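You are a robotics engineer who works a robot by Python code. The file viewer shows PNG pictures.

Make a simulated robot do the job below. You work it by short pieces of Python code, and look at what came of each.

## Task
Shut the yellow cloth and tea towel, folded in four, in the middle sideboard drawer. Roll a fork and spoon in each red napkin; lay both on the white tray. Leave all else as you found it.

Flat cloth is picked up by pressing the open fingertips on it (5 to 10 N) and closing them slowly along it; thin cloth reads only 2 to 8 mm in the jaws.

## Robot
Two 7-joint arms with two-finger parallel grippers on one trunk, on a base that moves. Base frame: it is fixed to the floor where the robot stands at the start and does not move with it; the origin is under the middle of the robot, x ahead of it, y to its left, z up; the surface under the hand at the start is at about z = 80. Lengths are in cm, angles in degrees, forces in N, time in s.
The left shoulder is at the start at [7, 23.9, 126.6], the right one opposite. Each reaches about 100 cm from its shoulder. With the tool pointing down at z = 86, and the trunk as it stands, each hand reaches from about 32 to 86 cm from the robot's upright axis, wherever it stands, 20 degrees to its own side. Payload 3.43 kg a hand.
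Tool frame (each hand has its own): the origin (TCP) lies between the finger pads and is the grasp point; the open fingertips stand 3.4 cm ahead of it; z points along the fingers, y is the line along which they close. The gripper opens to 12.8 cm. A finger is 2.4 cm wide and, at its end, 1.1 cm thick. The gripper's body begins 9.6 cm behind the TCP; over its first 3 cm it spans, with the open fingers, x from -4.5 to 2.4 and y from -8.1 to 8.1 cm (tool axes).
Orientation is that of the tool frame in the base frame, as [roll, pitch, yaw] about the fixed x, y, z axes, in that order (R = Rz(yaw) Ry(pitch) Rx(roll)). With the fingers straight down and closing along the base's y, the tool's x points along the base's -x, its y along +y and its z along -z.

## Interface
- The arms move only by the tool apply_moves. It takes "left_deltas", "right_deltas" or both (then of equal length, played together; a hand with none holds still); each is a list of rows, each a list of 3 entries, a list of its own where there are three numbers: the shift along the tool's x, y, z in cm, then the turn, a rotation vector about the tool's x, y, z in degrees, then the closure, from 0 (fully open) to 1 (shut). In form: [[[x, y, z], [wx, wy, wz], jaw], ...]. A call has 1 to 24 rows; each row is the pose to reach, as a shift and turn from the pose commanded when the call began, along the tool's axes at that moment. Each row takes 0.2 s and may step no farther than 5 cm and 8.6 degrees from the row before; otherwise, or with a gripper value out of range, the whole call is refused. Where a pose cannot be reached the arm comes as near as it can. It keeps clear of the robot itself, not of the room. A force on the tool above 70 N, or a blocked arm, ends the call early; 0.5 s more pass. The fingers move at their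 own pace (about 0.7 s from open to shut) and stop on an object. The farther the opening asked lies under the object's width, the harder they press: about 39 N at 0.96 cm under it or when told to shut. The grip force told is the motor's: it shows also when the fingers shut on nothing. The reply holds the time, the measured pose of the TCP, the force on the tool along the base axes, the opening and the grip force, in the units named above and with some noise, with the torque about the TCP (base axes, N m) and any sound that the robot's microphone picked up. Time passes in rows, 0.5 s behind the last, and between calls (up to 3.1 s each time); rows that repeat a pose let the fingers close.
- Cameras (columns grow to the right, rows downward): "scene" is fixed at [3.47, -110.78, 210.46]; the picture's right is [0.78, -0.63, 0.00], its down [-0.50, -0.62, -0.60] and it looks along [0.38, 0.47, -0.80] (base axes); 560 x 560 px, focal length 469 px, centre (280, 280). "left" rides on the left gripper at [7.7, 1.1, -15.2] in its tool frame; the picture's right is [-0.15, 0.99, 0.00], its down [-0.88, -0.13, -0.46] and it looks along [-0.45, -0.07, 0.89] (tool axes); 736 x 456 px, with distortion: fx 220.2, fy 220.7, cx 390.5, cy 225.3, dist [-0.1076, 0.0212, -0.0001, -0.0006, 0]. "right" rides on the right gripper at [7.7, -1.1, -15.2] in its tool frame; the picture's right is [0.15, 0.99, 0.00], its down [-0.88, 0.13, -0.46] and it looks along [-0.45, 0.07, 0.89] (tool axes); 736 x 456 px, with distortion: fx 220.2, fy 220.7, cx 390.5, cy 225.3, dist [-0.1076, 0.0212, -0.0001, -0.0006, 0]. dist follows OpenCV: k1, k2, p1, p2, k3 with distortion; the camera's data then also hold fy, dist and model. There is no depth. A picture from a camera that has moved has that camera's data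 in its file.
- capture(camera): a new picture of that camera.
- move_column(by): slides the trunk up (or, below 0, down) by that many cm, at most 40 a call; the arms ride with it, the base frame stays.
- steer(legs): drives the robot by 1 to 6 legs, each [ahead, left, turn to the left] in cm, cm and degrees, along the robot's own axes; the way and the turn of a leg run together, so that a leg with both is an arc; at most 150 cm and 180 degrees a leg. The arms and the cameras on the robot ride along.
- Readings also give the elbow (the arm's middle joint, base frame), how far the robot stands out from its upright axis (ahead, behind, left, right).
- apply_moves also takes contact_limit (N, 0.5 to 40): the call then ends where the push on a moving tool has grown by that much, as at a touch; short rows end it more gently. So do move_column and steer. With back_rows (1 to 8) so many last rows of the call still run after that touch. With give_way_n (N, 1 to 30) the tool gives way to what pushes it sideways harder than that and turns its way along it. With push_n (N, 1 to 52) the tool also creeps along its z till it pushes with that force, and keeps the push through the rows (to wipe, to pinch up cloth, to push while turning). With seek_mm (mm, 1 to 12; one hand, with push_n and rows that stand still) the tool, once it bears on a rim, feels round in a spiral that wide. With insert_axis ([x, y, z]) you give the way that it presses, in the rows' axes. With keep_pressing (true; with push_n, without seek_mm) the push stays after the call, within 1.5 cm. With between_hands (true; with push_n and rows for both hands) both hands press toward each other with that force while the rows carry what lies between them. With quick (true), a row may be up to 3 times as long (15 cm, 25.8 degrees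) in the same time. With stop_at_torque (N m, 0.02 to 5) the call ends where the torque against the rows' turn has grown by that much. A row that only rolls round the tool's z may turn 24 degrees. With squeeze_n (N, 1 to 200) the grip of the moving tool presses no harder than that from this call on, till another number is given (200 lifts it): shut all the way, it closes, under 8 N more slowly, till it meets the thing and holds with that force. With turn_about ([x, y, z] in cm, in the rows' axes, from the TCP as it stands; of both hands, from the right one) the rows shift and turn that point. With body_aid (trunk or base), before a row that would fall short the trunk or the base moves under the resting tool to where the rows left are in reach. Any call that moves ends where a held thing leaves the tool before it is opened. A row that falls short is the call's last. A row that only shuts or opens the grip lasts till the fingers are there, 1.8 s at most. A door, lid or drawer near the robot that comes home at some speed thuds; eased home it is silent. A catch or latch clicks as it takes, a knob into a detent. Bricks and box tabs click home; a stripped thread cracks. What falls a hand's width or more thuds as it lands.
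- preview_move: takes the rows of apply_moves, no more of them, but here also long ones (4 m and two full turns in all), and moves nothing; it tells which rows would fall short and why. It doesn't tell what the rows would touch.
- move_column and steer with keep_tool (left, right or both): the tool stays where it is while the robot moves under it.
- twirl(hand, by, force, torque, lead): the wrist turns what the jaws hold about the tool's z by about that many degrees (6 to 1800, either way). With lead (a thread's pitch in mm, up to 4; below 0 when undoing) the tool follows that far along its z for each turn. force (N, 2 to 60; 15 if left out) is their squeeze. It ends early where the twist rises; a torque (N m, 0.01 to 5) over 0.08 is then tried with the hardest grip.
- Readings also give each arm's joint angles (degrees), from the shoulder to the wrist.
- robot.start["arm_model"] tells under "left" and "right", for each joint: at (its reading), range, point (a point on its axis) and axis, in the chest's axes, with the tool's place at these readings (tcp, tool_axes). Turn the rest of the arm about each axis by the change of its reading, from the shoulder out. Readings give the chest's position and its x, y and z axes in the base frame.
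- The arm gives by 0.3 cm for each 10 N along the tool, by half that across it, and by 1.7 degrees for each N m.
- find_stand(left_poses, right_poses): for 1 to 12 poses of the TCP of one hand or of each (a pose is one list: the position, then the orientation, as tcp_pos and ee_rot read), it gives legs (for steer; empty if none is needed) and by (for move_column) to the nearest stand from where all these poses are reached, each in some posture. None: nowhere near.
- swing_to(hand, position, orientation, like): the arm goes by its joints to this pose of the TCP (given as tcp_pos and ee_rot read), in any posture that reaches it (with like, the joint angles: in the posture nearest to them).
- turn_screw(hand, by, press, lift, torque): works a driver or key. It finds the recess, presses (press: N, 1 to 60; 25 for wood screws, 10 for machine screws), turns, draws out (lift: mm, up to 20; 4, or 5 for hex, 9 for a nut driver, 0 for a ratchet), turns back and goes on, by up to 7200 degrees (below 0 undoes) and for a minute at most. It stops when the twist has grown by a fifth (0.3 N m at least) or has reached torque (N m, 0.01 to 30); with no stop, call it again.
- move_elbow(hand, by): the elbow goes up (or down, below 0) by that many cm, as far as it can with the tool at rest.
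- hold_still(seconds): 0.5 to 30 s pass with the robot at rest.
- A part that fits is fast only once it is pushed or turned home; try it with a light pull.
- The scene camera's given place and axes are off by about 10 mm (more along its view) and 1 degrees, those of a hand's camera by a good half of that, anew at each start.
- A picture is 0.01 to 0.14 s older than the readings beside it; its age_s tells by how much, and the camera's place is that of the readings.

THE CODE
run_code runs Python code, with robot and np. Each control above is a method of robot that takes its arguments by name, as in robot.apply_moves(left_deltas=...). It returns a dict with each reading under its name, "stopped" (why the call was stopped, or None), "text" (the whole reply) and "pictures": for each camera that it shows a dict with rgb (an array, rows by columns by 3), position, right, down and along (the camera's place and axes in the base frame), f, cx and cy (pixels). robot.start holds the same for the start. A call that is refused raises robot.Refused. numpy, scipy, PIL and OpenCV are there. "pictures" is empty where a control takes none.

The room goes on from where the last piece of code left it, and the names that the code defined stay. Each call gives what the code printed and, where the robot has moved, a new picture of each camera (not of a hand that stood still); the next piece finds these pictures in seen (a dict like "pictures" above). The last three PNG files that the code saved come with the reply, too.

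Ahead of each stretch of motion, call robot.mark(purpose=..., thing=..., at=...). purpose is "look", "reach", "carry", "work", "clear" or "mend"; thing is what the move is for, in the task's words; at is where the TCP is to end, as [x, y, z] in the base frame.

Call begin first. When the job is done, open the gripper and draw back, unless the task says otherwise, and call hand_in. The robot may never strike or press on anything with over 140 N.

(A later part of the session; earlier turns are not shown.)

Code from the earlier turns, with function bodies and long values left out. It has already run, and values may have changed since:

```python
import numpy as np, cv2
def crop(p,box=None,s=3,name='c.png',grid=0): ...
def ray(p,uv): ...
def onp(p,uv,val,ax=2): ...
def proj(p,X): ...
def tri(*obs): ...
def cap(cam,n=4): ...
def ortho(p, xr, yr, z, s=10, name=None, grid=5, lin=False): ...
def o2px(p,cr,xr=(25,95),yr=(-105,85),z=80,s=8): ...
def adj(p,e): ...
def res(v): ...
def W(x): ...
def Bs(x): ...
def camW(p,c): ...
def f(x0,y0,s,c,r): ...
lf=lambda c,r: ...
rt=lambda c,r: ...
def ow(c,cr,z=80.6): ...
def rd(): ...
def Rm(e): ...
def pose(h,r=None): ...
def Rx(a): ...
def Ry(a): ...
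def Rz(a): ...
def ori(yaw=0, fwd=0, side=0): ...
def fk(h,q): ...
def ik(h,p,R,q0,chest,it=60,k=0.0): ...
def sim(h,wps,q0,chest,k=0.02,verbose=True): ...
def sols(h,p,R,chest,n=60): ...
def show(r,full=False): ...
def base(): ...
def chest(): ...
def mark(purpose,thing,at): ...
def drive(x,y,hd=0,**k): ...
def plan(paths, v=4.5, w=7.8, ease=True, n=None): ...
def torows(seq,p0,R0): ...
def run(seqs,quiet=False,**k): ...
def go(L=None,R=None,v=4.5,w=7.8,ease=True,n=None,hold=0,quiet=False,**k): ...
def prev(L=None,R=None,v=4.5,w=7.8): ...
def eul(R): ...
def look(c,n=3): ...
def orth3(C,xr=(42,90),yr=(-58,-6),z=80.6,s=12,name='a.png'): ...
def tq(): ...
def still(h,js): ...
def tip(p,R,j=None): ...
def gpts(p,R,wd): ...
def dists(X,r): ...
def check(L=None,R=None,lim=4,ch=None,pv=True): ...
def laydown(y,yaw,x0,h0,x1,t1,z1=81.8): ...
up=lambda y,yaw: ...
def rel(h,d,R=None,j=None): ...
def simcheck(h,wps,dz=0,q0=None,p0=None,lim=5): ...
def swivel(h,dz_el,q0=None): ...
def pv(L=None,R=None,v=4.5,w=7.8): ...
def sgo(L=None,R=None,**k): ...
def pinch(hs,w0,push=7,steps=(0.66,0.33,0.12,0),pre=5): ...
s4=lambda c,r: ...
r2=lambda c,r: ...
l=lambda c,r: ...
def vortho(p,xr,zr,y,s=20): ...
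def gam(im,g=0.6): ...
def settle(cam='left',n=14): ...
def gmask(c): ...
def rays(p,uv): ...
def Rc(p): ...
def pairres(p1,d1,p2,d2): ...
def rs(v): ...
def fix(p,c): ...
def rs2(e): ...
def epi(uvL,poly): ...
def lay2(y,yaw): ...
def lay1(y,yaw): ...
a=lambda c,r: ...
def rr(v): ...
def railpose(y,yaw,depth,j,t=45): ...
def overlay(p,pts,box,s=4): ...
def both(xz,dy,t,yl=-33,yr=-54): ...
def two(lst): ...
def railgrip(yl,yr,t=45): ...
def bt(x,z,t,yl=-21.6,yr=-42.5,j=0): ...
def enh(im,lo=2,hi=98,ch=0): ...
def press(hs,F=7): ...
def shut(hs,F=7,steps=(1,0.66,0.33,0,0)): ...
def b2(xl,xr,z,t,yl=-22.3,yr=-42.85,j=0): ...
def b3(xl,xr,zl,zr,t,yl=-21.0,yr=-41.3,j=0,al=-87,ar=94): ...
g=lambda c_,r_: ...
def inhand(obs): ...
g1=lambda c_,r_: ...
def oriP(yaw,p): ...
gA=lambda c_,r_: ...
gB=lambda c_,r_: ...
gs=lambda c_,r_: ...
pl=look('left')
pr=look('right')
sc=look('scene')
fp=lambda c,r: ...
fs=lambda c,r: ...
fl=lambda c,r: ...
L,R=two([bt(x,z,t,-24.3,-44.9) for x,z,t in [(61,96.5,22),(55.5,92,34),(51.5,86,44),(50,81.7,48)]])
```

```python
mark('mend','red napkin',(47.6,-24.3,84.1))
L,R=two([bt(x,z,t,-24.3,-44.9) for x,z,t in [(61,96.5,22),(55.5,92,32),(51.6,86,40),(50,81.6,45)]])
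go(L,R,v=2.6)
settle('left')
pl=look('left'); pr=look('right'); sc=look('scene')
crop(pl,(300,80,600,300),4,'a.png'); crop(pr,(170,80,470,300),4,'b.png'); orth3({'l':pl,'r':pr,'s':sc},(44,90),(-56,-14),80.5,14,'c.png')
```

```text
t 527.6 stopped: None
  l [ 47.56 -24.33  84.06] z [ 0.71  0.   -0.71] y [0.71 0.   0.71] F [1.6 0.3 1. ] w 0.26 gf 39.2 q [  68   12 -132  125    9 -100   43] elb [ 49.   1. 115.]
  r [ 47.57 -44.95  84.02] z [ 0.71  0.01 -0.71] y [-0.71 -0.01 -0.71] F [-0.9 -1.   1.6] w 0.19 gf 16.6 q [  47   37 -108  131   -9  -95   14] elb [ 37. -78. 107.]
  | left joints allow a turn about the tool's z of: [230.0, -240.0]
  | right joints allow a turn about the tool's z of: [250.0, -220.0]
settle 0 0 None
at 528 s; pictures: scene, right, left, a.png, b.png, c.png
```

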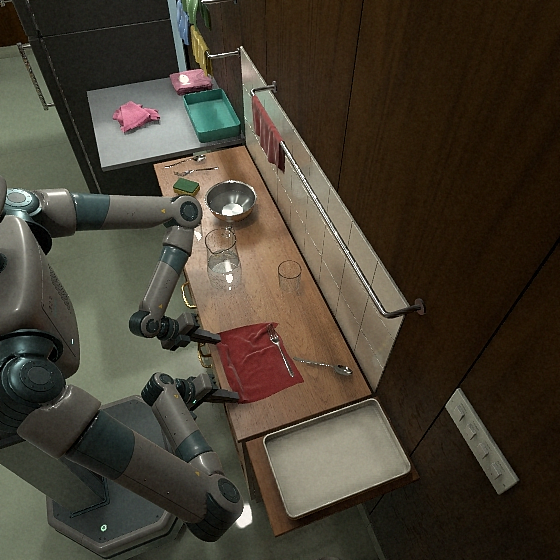

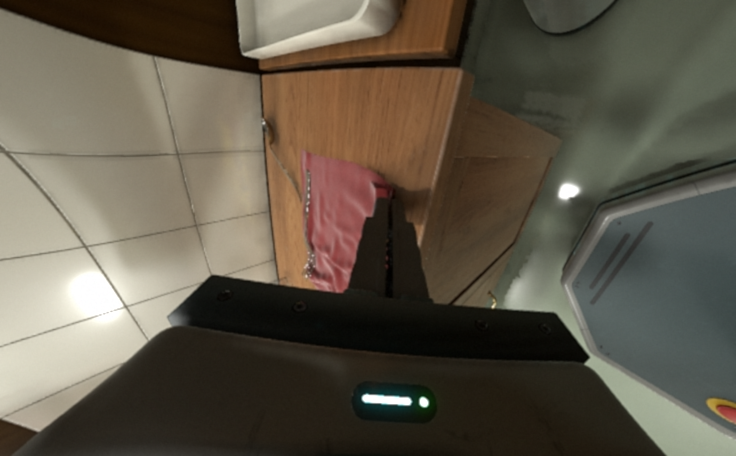

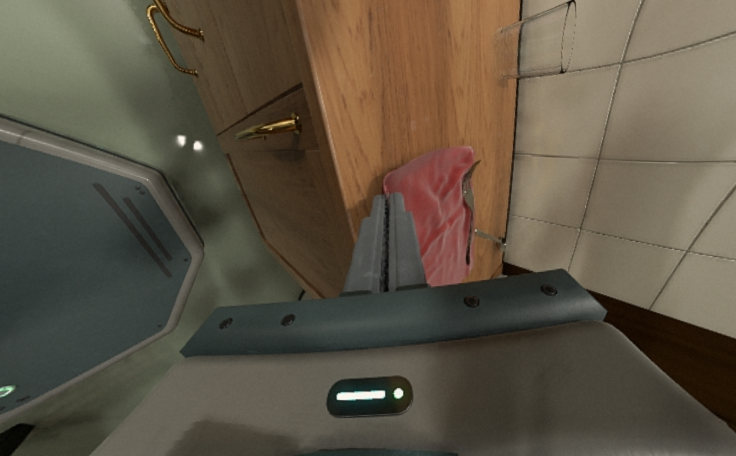

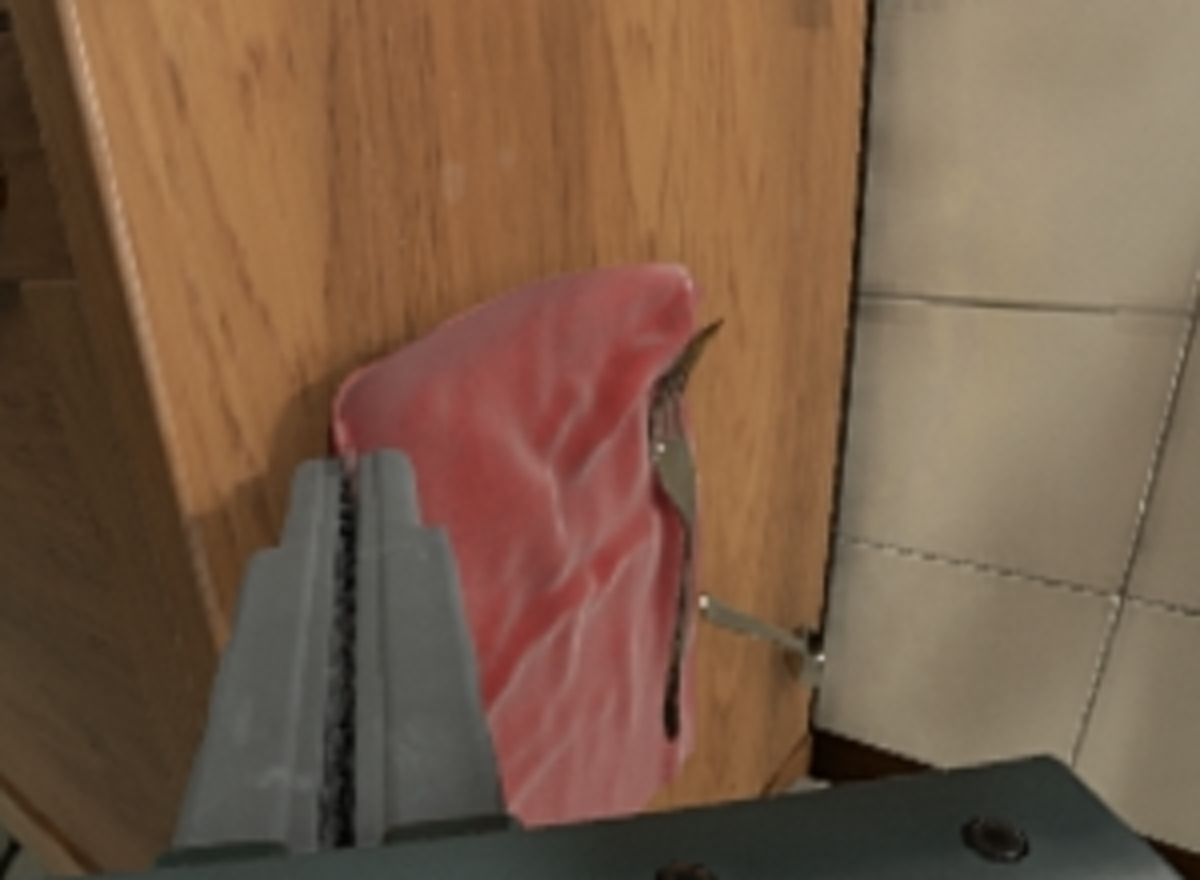

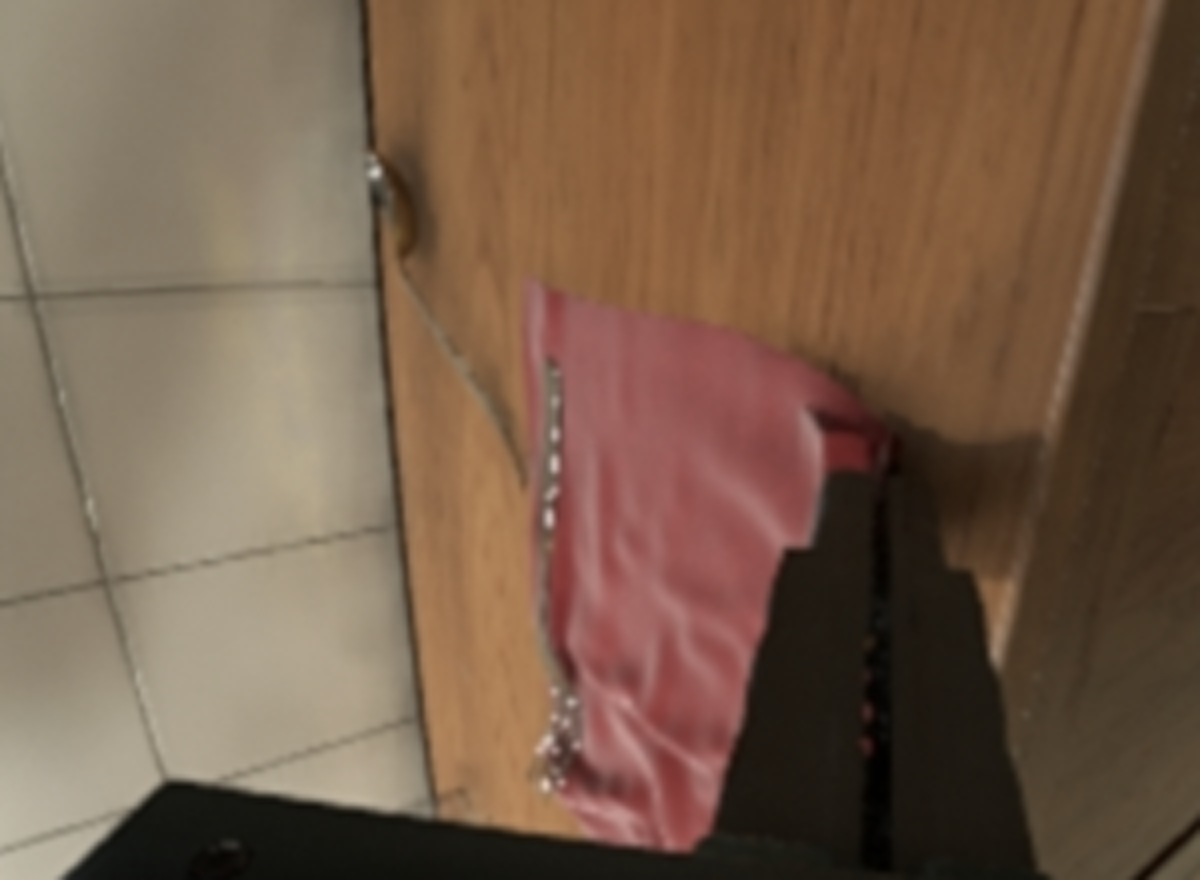

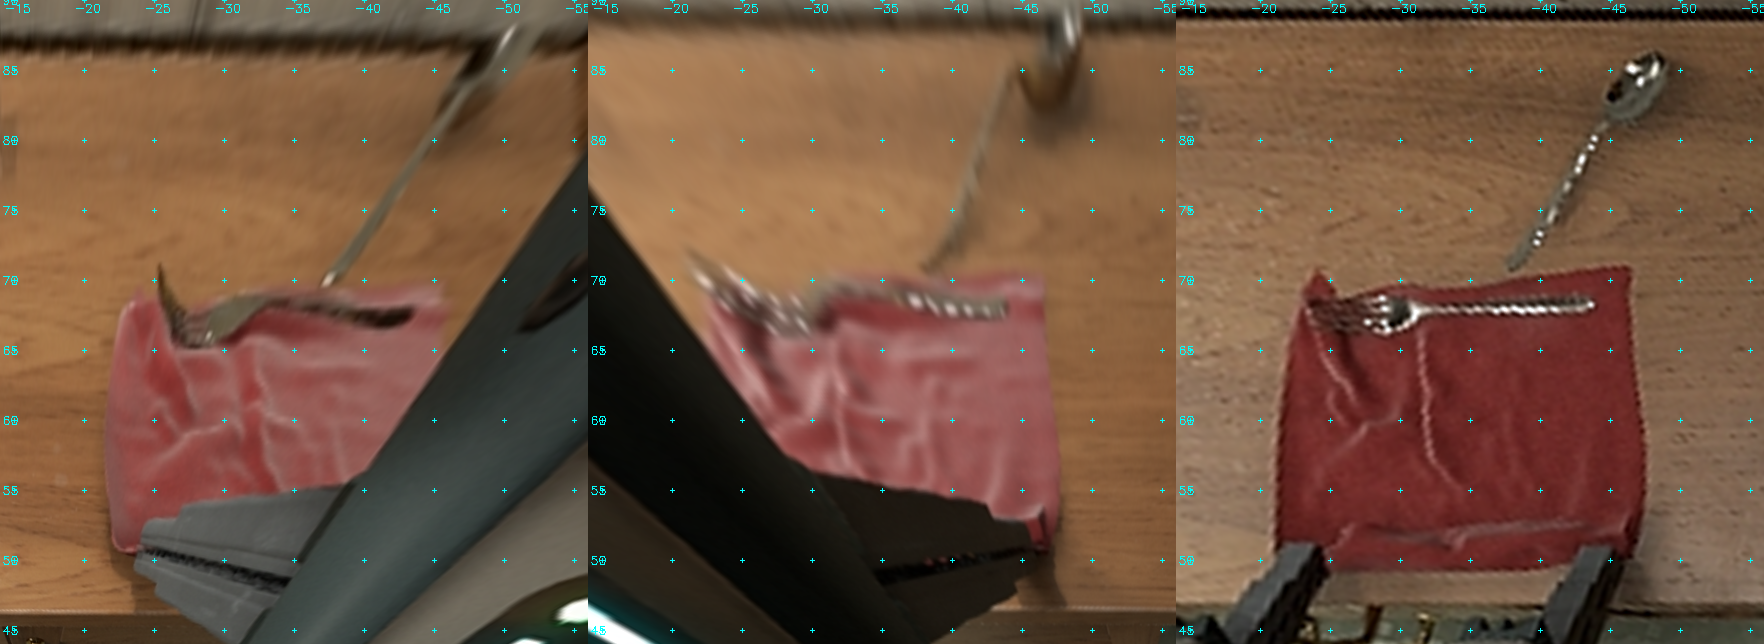

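```python
SP=np.array([79.3,-44.7,80.4])
L=[tip((49.8,-24.3,82.2),ori(-90,45),2.2),tip((49.0,-24,85.5),ori(-90,38),2.4),tip((55,-21.5,92),ori(-90,15),3),tip((60,-19.5,94),ori(-90,0,-8),5)]
R=[tip((49.8,-44.9,82.2),ori(90,45),2.2),tip((49.0,-44.9,85.5),ori(90,38),2.4),tip((60,-47,92),ori(50,15),3),tip((76.5,-44.2,88.5),oriP(-38,10),4)]
check(L,R)
```

```text
left ikerr 0.0 q [  91.   32. -110.  105.   88.  -63.  -17.] elb [ 48.  14. 132.] {'top': (1.0, '1/37')}
right ikerr 0.0 q [ 58.  16. -59.  72.  44. -97.  82.] elb [ 47. -63. 112.] {'top': (1.0, '1/37')}
20 rows: every row is in reach
at 528 s; pictures: scene
```

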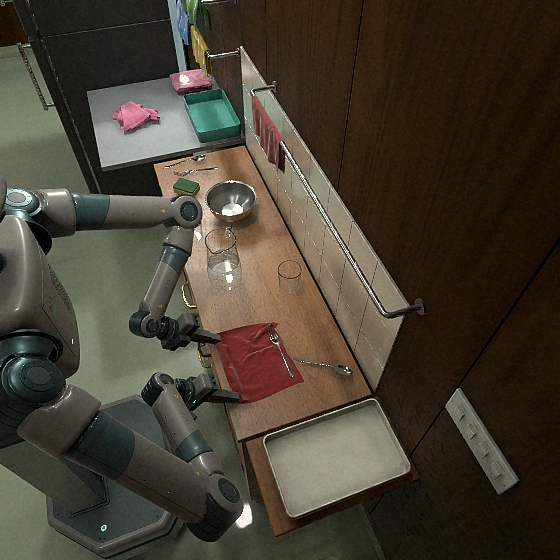

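```python
mark('clear','red napkin',(47.4,-24.3,84.6))
go(L[:1],R[:1],n=2,hold=1,quiet=True)
mark('mend','spoon',(76,-44,91.8))
go(L[1:],R[1:])
settle('left')
pl=look('left'); pr=look('right'); sc=look('scene')
crop(pl,(240,60,540,300),4,'a.png'); crop(pr,(240,60,540,300),4,'b.png'); orth3({'l':pl,'r':pr,'s':sc},(44,90),(-56,-14),80.5,14,'c.png')
```

```text
t 533.4 stopped: None
  l [ 60.03 -18.9   97.32] z [-0.   -0.14 -0.99] y [ 1. -0. -0.] F [ 0.4 -0.4  0.8] w 4.93 gf 0.0 q [  91   32 -110  106   87  -63  -17] elb [ 48.  14. 132.]
  r [ 76.03 -43.75  91.83] z [ 0.13 -0.11 -0.99] y [ 0.61  0.79 -0.01] F [-0.2 -0.8  0.6] w 4.0 gf 0.1 q [ 58  16 -57  74  43 -99  82] elb [ 47. -64. 112.]
  | left joints allow a turn about the tool's z of: [150.0, -190.0]
  | right joints allow a turn about the tool's z of: [130.0, -260.0]
settle 0 0 None
at 533 s; pictures: scene, right, left, a.png, b.png, c.png
```

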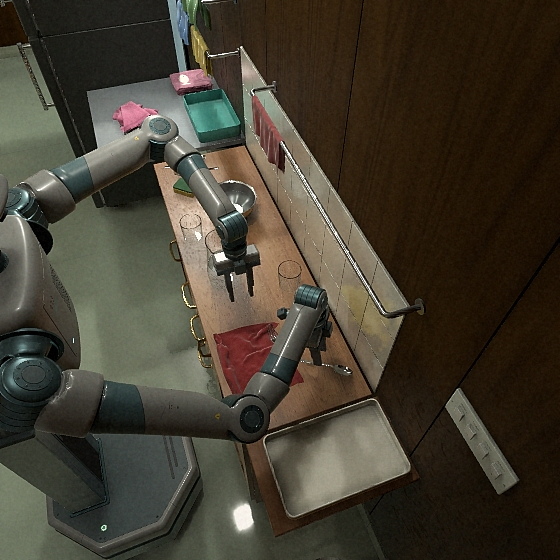

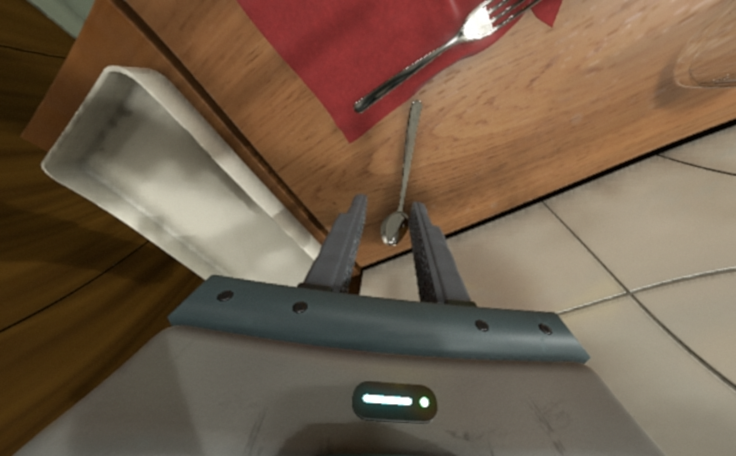

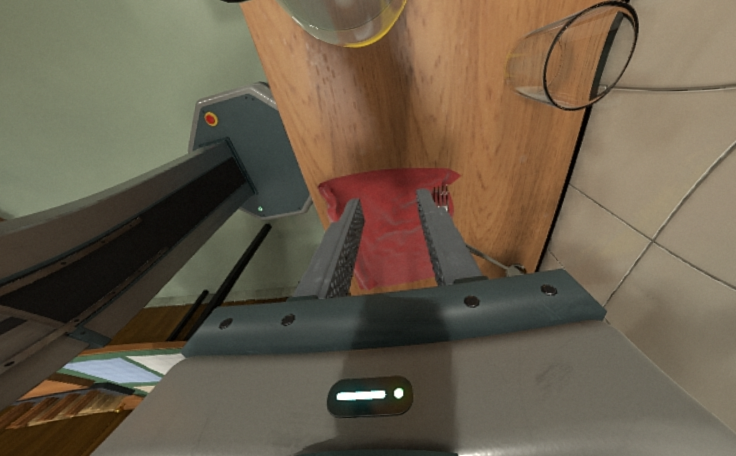

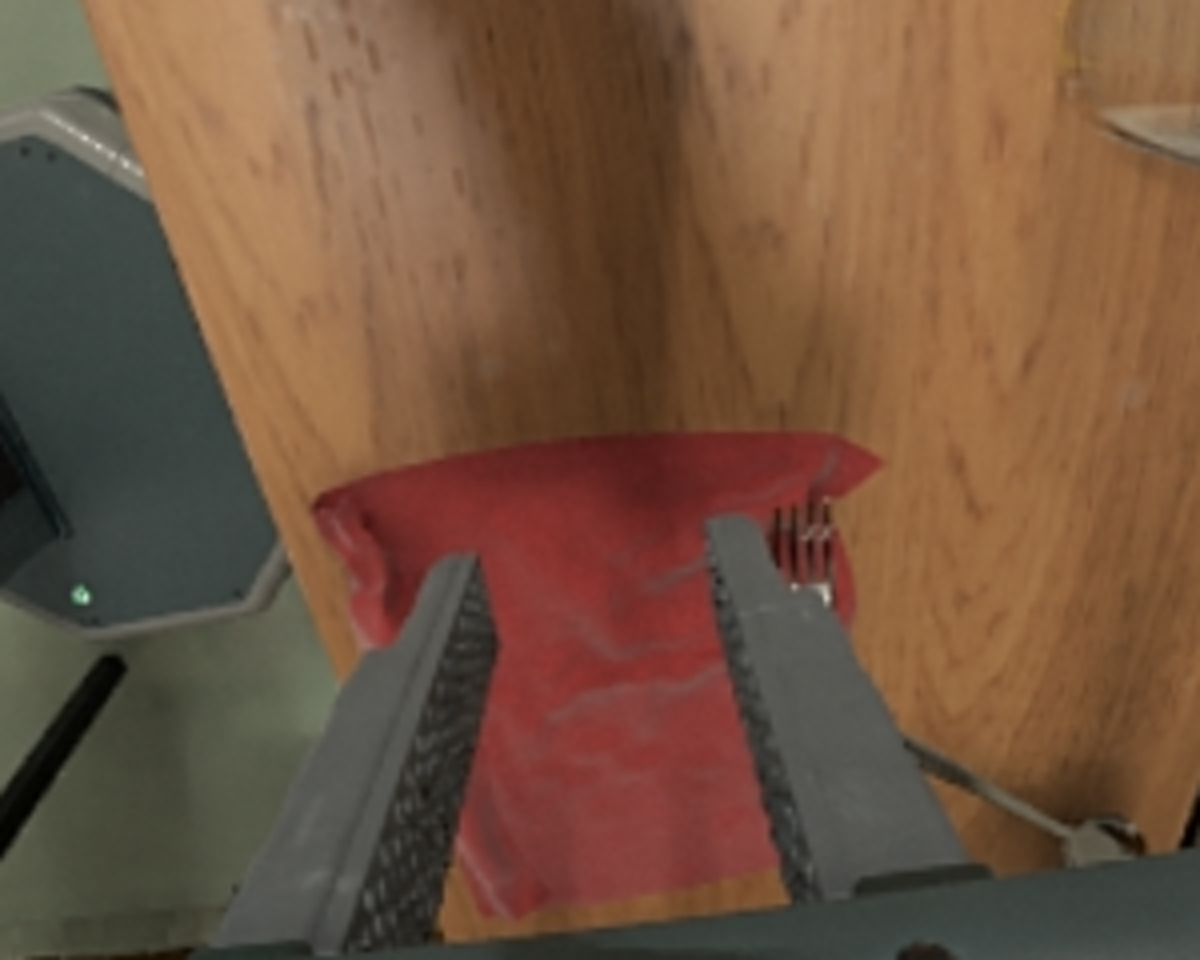

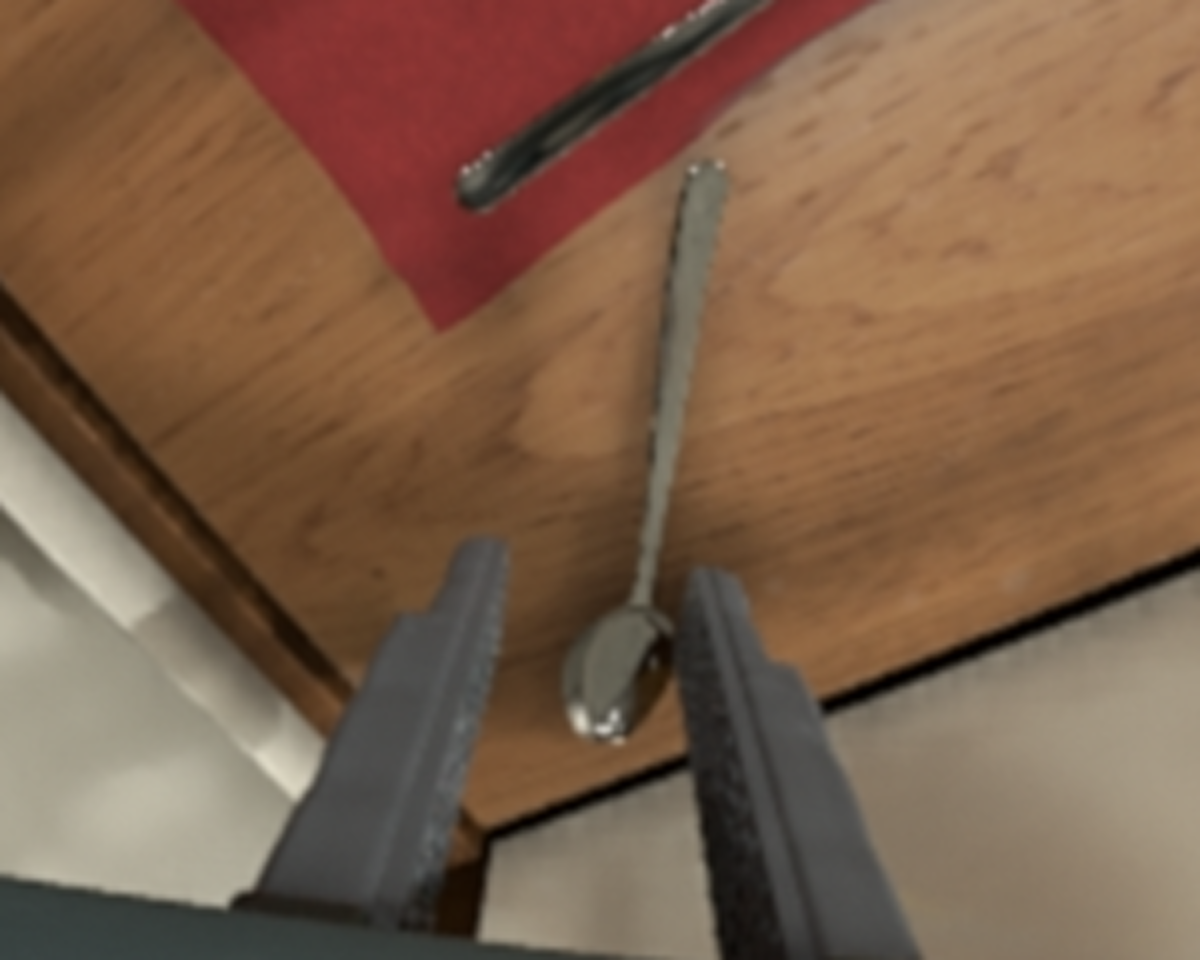

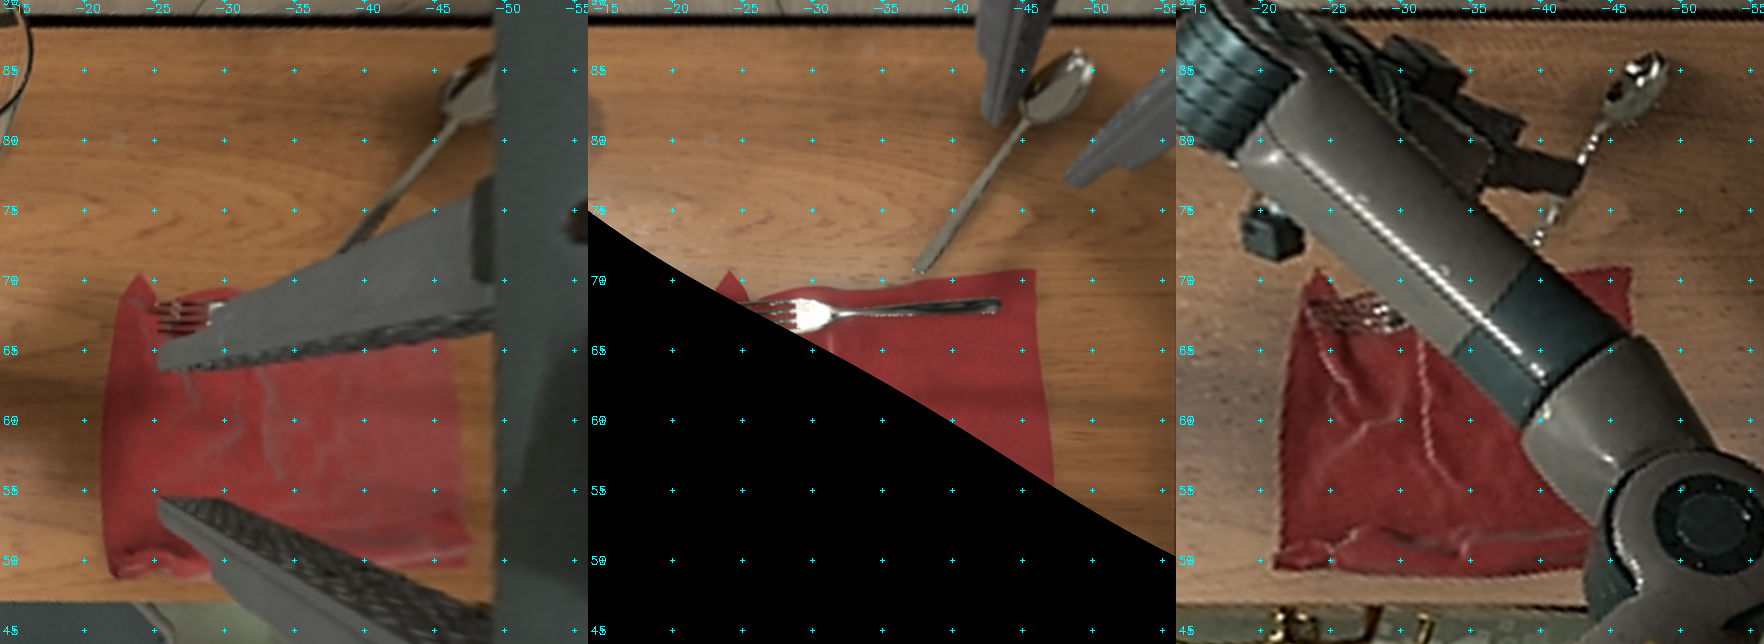

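```python
fp=lambda c,r:f(240,60,4,c,r)
e0=onp(pr,fp(708,160),80.4); n0=onp(pr,fp(641,605),81.2); t0=onp(pr,fp(596,743),81.5)
print('spoon end',e0.round(2),'bowl root',n0.round(2),'tip',t0.round(2))
print('root tri',tri((pr,fp(641,605)),(pl,fp(1068,835))))
for z in (80.4,81,81.6): print(z,onp(pr,fp(656,520),z).round(2))
d=(t0-e0)[:2]; print(np.linalg.norm(d),np.degrees(np.arctan2(d[1],d[0])))
print('fork end',onp(pr,fp(465,198),80.6).round(2),'neck',onp(pr,(463,37),81.4).round(2), 'tines',onp(pl,fp(803,503),82).round(2))
crop(pr,(340,0,580,140),5,'a.png',grid=10)
```

```text
spoon end [ 70.55 -37.43  80.4 ] bowl root [ 81.07 -45.07  81.2 ] tip [ 85.34 -49.21  81.5 ]
root tri (array([ 80.46, -44.8 ,  82.03]), [0.12, 0.12])
80.4 [ 78.96 -43.39  80.4 ]
81 [ 78.68 -43.25  81.  ]
81.6 [ 78.39 -43.11  81.6 ]
18.90709721817969 -38.53874463987218
fork end [ 68.25 -43.26  80.6 ] neck [ 67.79 -31.63  81.4 ] tines [ 67.1 -24.4  82. ]
at 533 s; pictures: a.png
```

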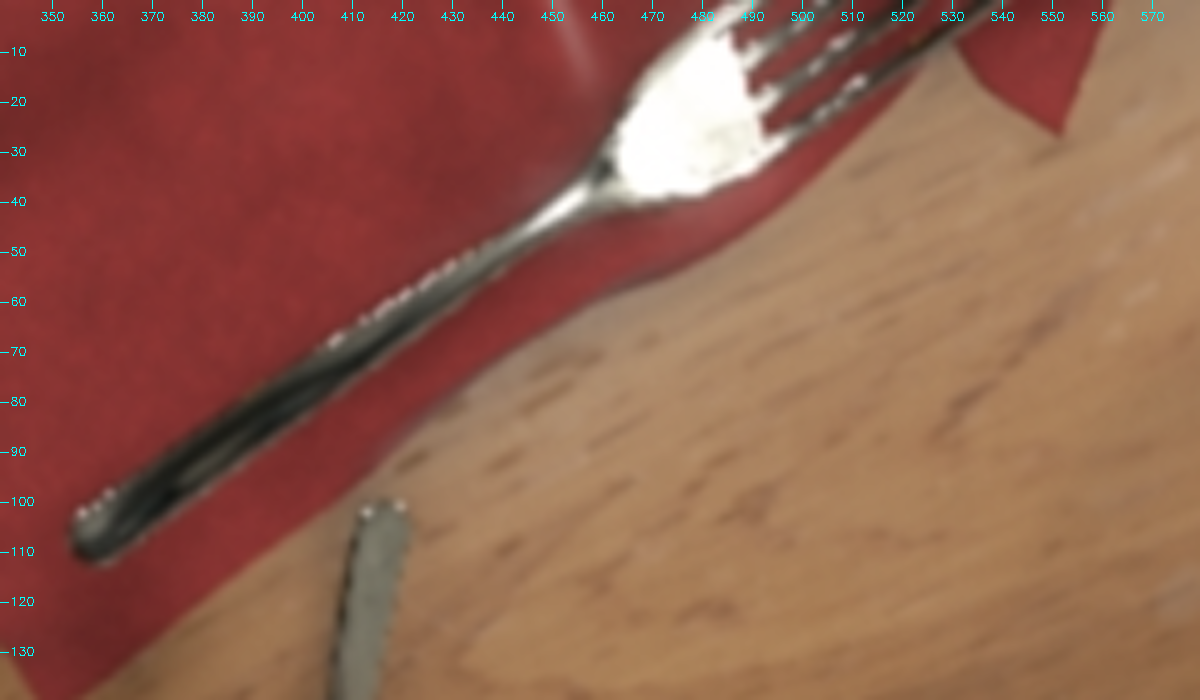

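```python
Rs=oriP(-36.5,10)
R=[tip((78.5,-43.5,83.5),Rs,3),tip((79.1,-43.8,80.65),Rs,2.6)]
check(None,R,pv=False)
mark('mend','spoon',R[-1][0])
go(None,R,v=3,quiet=True)
run({'right':still('right',[0,0])})
pr=look('right'); crop(pr,(240,20,540,300),3,'a.png')
```

```text
right ikerr 0.0 q [ 56.  11. -59.  57.  41. -86.  75.] elb [ 47. -60. 110.] {'top': (0.4, '6/6'), 'wall': (3.5, '6/6')}
t 536.4 stopped: None
  l [ 60.01 -18.93  97.33] z [-0.   -0.14 -0.99] y [ 1. -0. -0.] F [ 0.6 -0.2  0.8] w 4.93 gf 0.1 q [  91   32 -110  106   87  -63  -17] elb [ 48.  14. 132.]
  r [ 78.72 -43.49  83.96] z [ 0.14 -0.11 -0.98] y [0.6 0.8 0. ] F [-0.  -0.5  1. ] w 0.54 gf 38.8 q [ 56  12 -60  58  41 -86  76] elb [ 47. -60. 110.]
  | right joints allow a turn about the tool's z of: [130.0, -260.0]
at 536 s; pictures: scene, right, a.png
```

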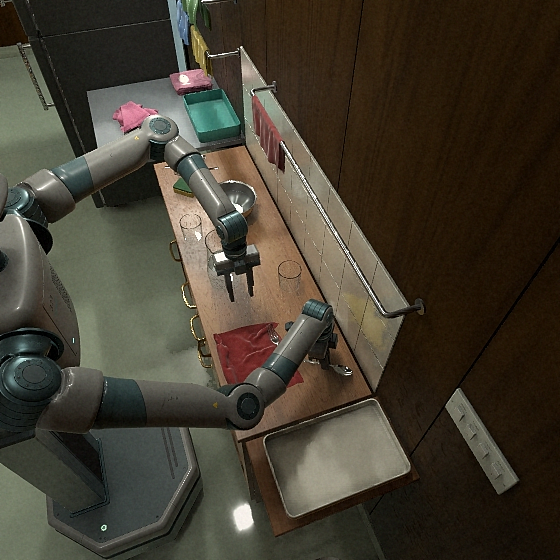

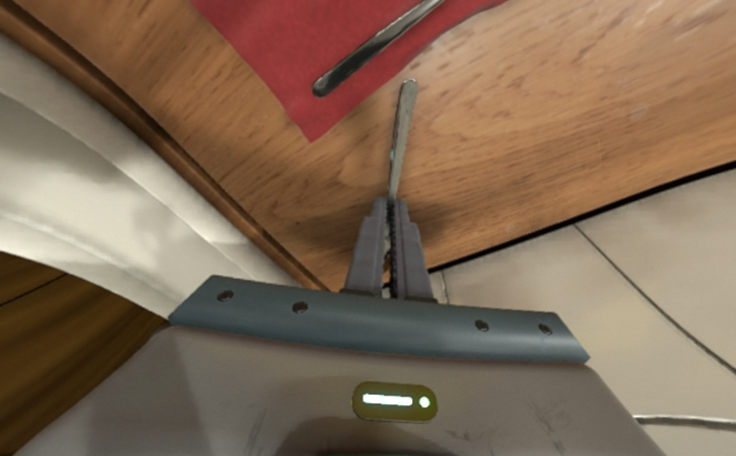

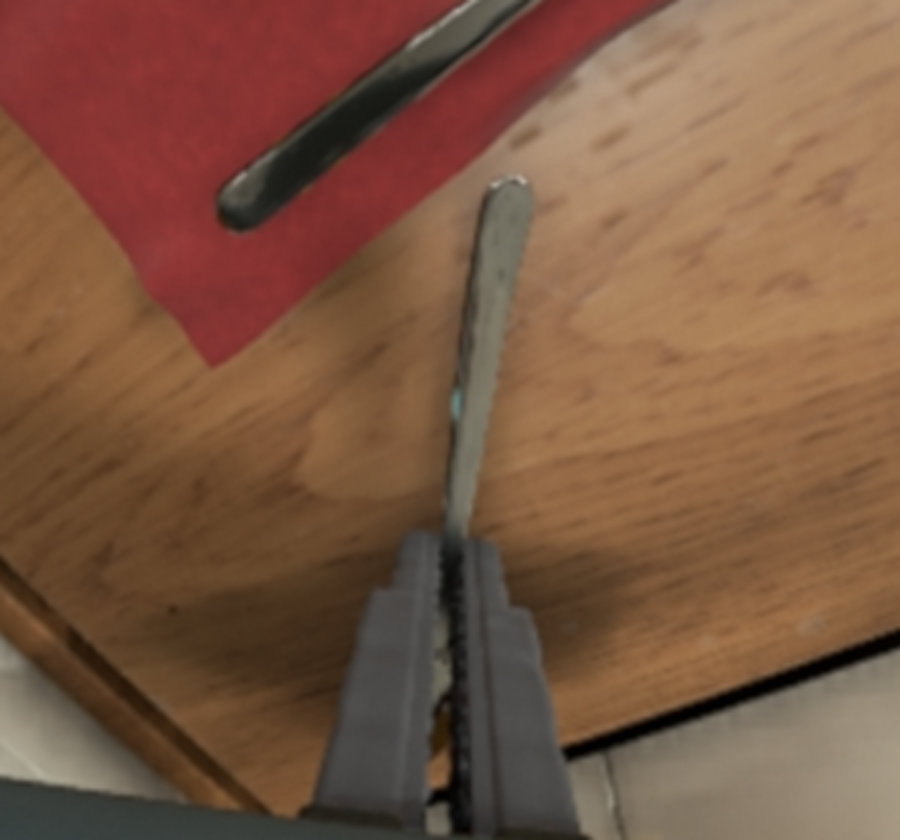

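```python
Rs=oriP(90,10)
R=[tip((78.3,-43.6,84),oriP(-33,10),0),tip((69,-40,87),oriP(30,10),0),tip((60.5,-33.6,85),oriP(86,10),0),tip((60,-33.1,82.2),Rs,0)]
check(None,R,pv=False)
mark('mend','spoon',tip((60,-33.1,80.8),Rs)[0])
go(None,R,v=3.5)
pl=look('left'); pr=look('right'); sc=look('scene')
orth3({'l':pl,'r':pr,'s':sc},(44,78),(-56,-14),80.5,14,'c.png')
```

```text
right ikerr 0.0 q [ 56.  24. -79.  95.  63. -80. -21.] elb [ 45. -68. 111.] {'wall': (3.7, '1/35'), 'top': (1.3, '1/35')}
t 540.7 stopped: None
  l [ 60.02 -18.95  97.33] z [-0.   -0.14 -0.99] y [ 1. -0. -0.] F [ 0.9 -0.5  0.9] w 4.93 gf 0.1 q [  91   32 -110  106   87  -63  -17] elb [ 48.  14. 132.]
  r [ 60.   -33.77  85.64] z [-0.    0.18 -0.98] y [-1.    0.01  0.  ] F [ 0.2 -0.7 -0.1] w 0.54 gf 40.1 q [ 56  24 -78  96  63 -80 -21] elb [ 45. -68. 111.]
  | right joints allow a turn about the tool's z of: [230.0, -160.0]
at 541 s; pictures: scene, right, c.png
```

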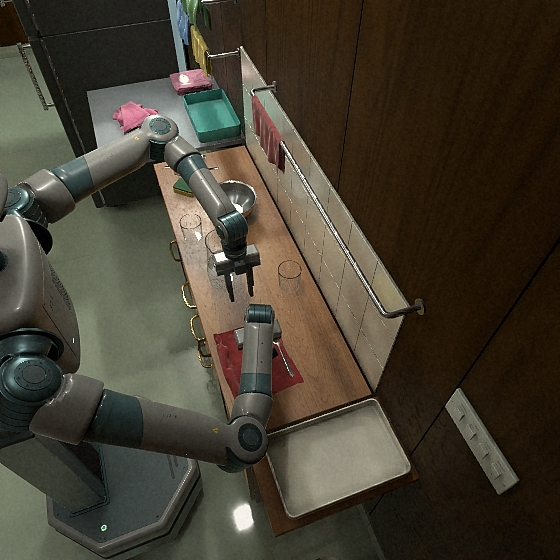

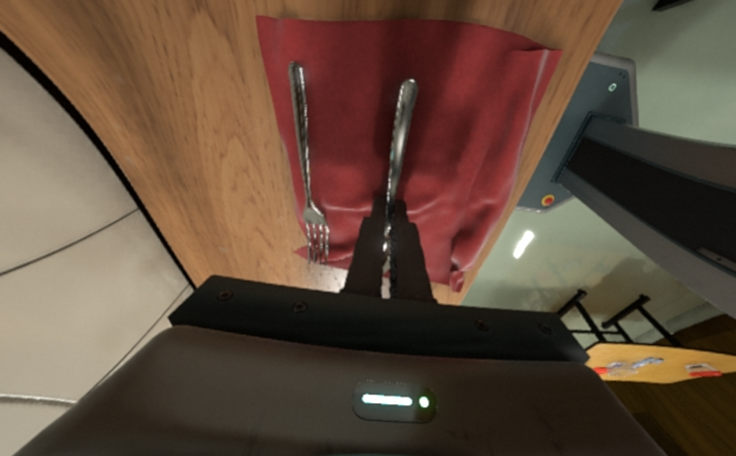

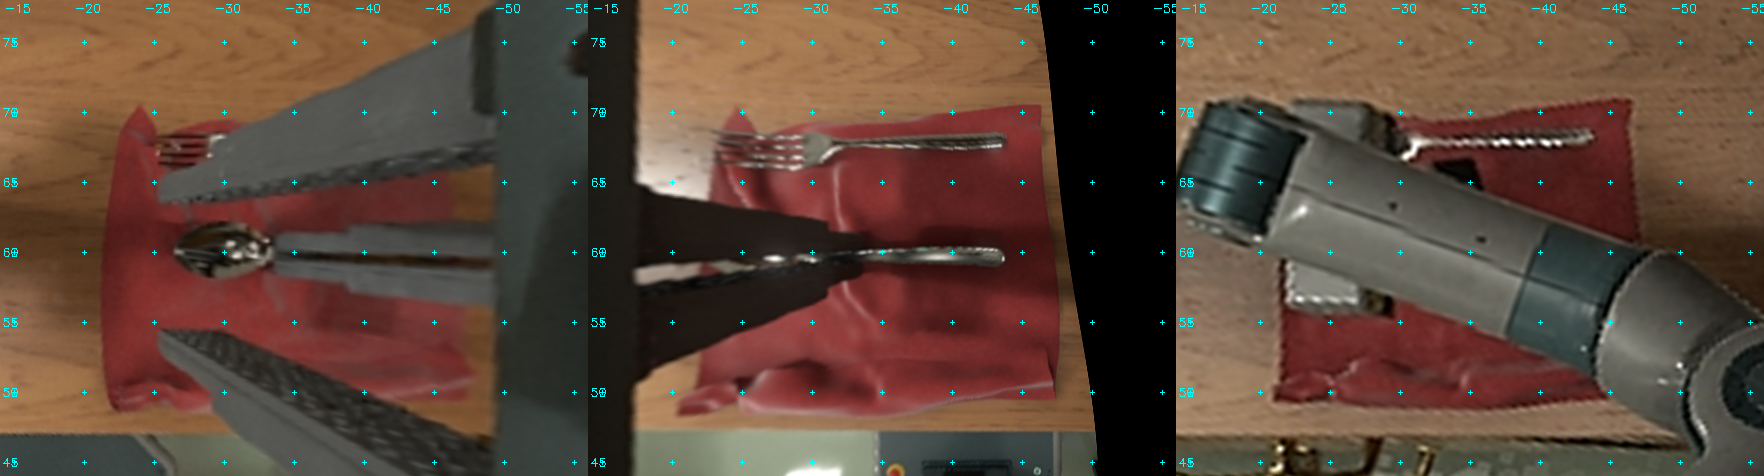

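```python
pr0=pr
go(None,[tip((60,-33.1,80.8),Rs,0)],n=3,contact_limit=4)
mark('mend','fork',(67.7,-34,87))
run({'right':still('right',[2.4])},quiet=True)
go(None,[tip((60.2,-33.3,83.6),Rs,2.4),tip((64,-33.5,85),Rs,2.4),tip((67.7,-33.5,84),Rs,2.4)],v=3)
pl=look('left'); pr=look('right'); sc=look('scene')
orth3({'l':pl,'r':pr,'s':sc},(44,78),(-56,-14),80.5,14,'c.png'); crop(pr,(270,20,520,300),4,'a.png',grid=10); crop(pr0,(240,20,400,300),4,'b.png',grid=10)
```

```text
t 541.8 stopped: None
  l [ 60.02 -18.94  97.33] z [-0.   -0.14 -0.99] y [ 1. -0. -0.] F [ 0.8 -0.7  1. ] w 4.93 gf 0.1 q [  91   32 -110  106   87  -63  -17] elb [ 48.  14. 132.]
  r [ 60.01 -33.7   84.15] z [ 0.    0.17 -0.98] y [-1.   -0.01 -0.  ] F [-0.2 -0.7 -0.2] w 0.54 gf 38.9 q [ 55  23 -79  94  62 -79 -22] elb [ 45. -68. 110.]
  | right joints allow a turn about the tool's z of: [240.0, -160.0]
t 548.6 stopped: None
  l [ 60.01 -18.96  97.33] z [-0.   -0.14 -0.99] y [ 1. -0. -0.] F [ 0.9 -0.5  1.2] w 4.93 gf 0.0 q [  91   32 -110  106   87  -63  -17] elb [ 48.  14. 132.]
  r [ 67.72 -34.06  87.36] z [ 0.    0.17 -0.98] y [-1.  0.  0.] F [-0.3 -0.5 -0.1] w 2.43 gf 0.0 q [ 60  20 -76  81  67 -80 -32] elb [ 47. -65. 113.]
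  | right joints allow a turn about the tool's z of: [240.0, -140.0]
at 549 s; pictures: scene, right, c.png, a.png, b.png
```

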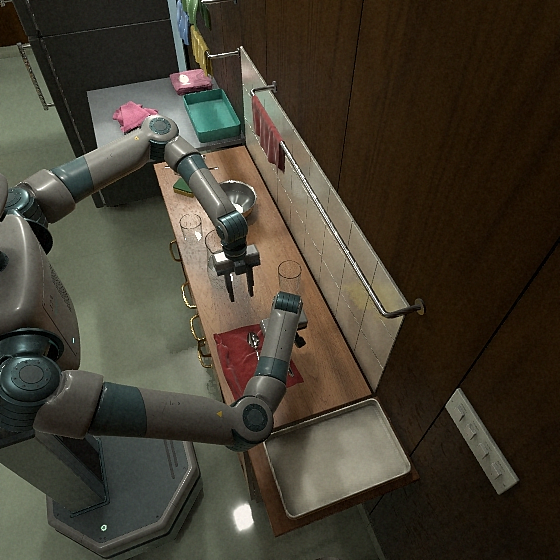

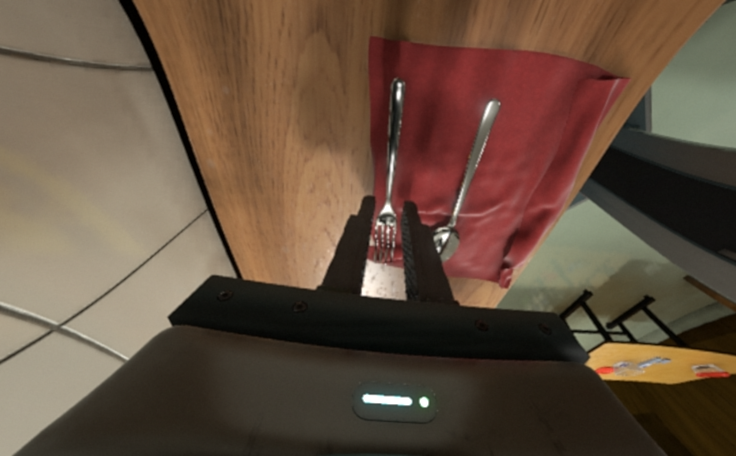

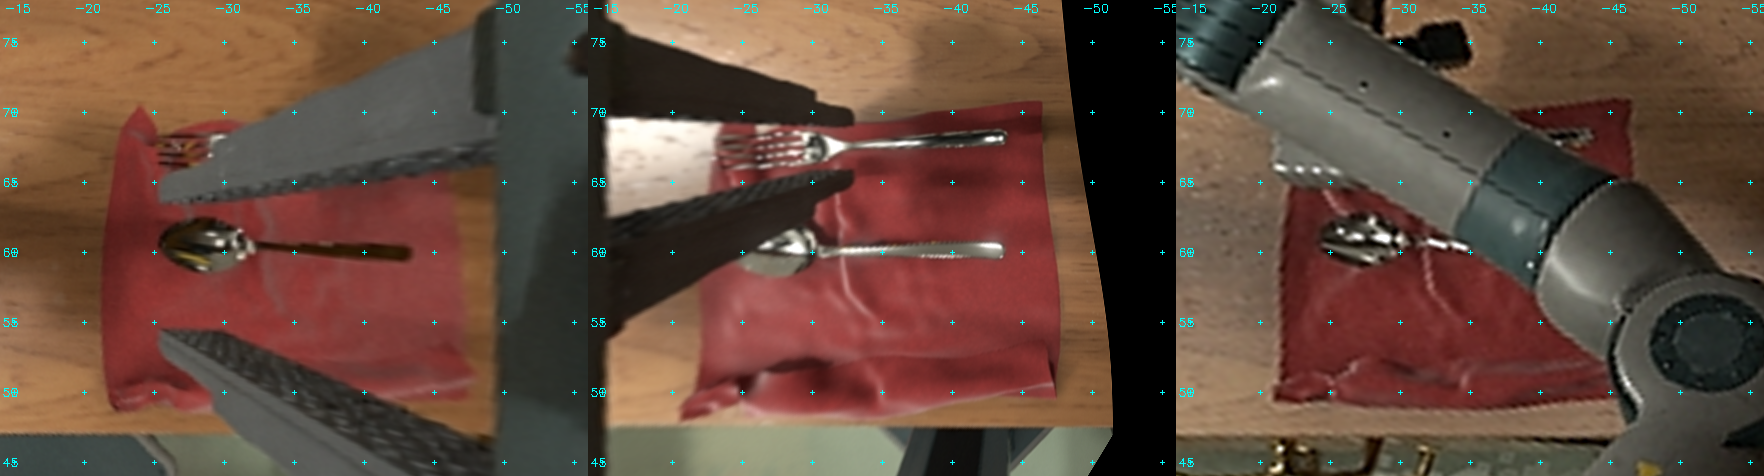

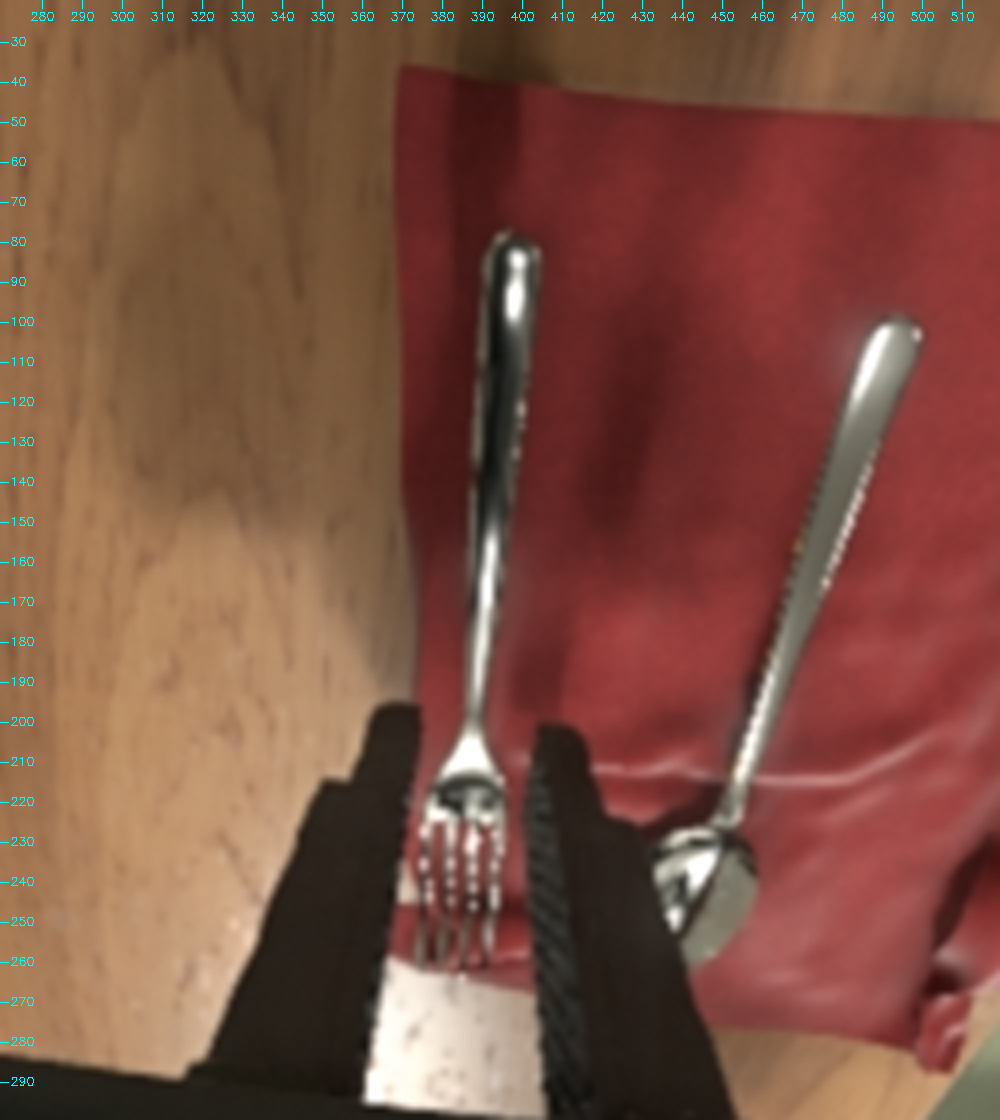

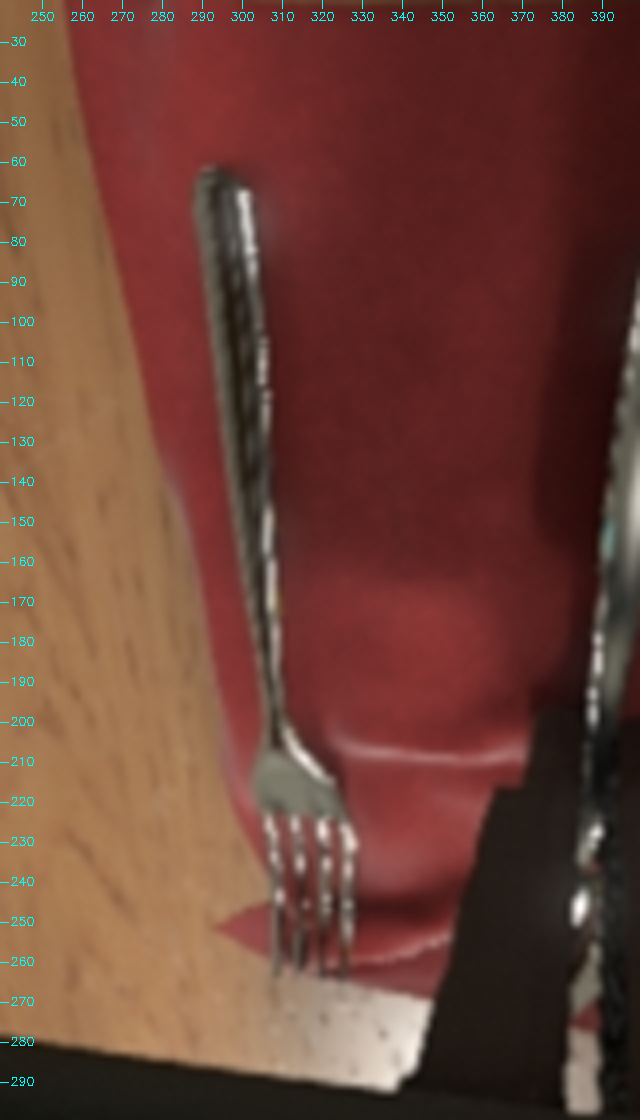

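```python
print('neck',tri((pr,(388,201)),(pr0,(309,201))))
print('end',tri((pr,(398,78)),(pr0,(295,62))))
print('tine',tri((pr,(374,262)),(pr0,(308.5,263))),tri((pr,(391.5,262)),(pr0,(326,264))))
print('spoon end',tri((pr,(495,99)),(pl,proj(pl,np.array([[60,-43.3,80.5]]))[0])))
print('spoon root',tri((pr,(451,227)),(pl,proj(pl,np.array([[60.5,-31.7,80.5]]))[0])))
print('spoon tip',onp(pl,proj(pl,np.array([[60.7,-25.2,80.5]]))[0],81.7))
```

```text
neck (array([ 67.58, -32.58,  80.87]), [0.19, 0.19])
end (array([ 68.29, -43.84,  79.78]), [0.04, 0.04])
tine (array([ 68.22, -24.1 ,  81.5 ]), [0.02, 0.02]) (array([ 66.05, -24.59,  81.68]), [0.07, 0.07])
spoon end (array([ 59.98, -43.72,  80.12]), [0.0, 0.0])
spoon root (array([ 60.45, -31.  ,  81.51]), [0.08, 0.08])
spoon tip [ 60.72 -24.59  81.7 ]
at 549 s; pictures: none, as the robot has not moved
```

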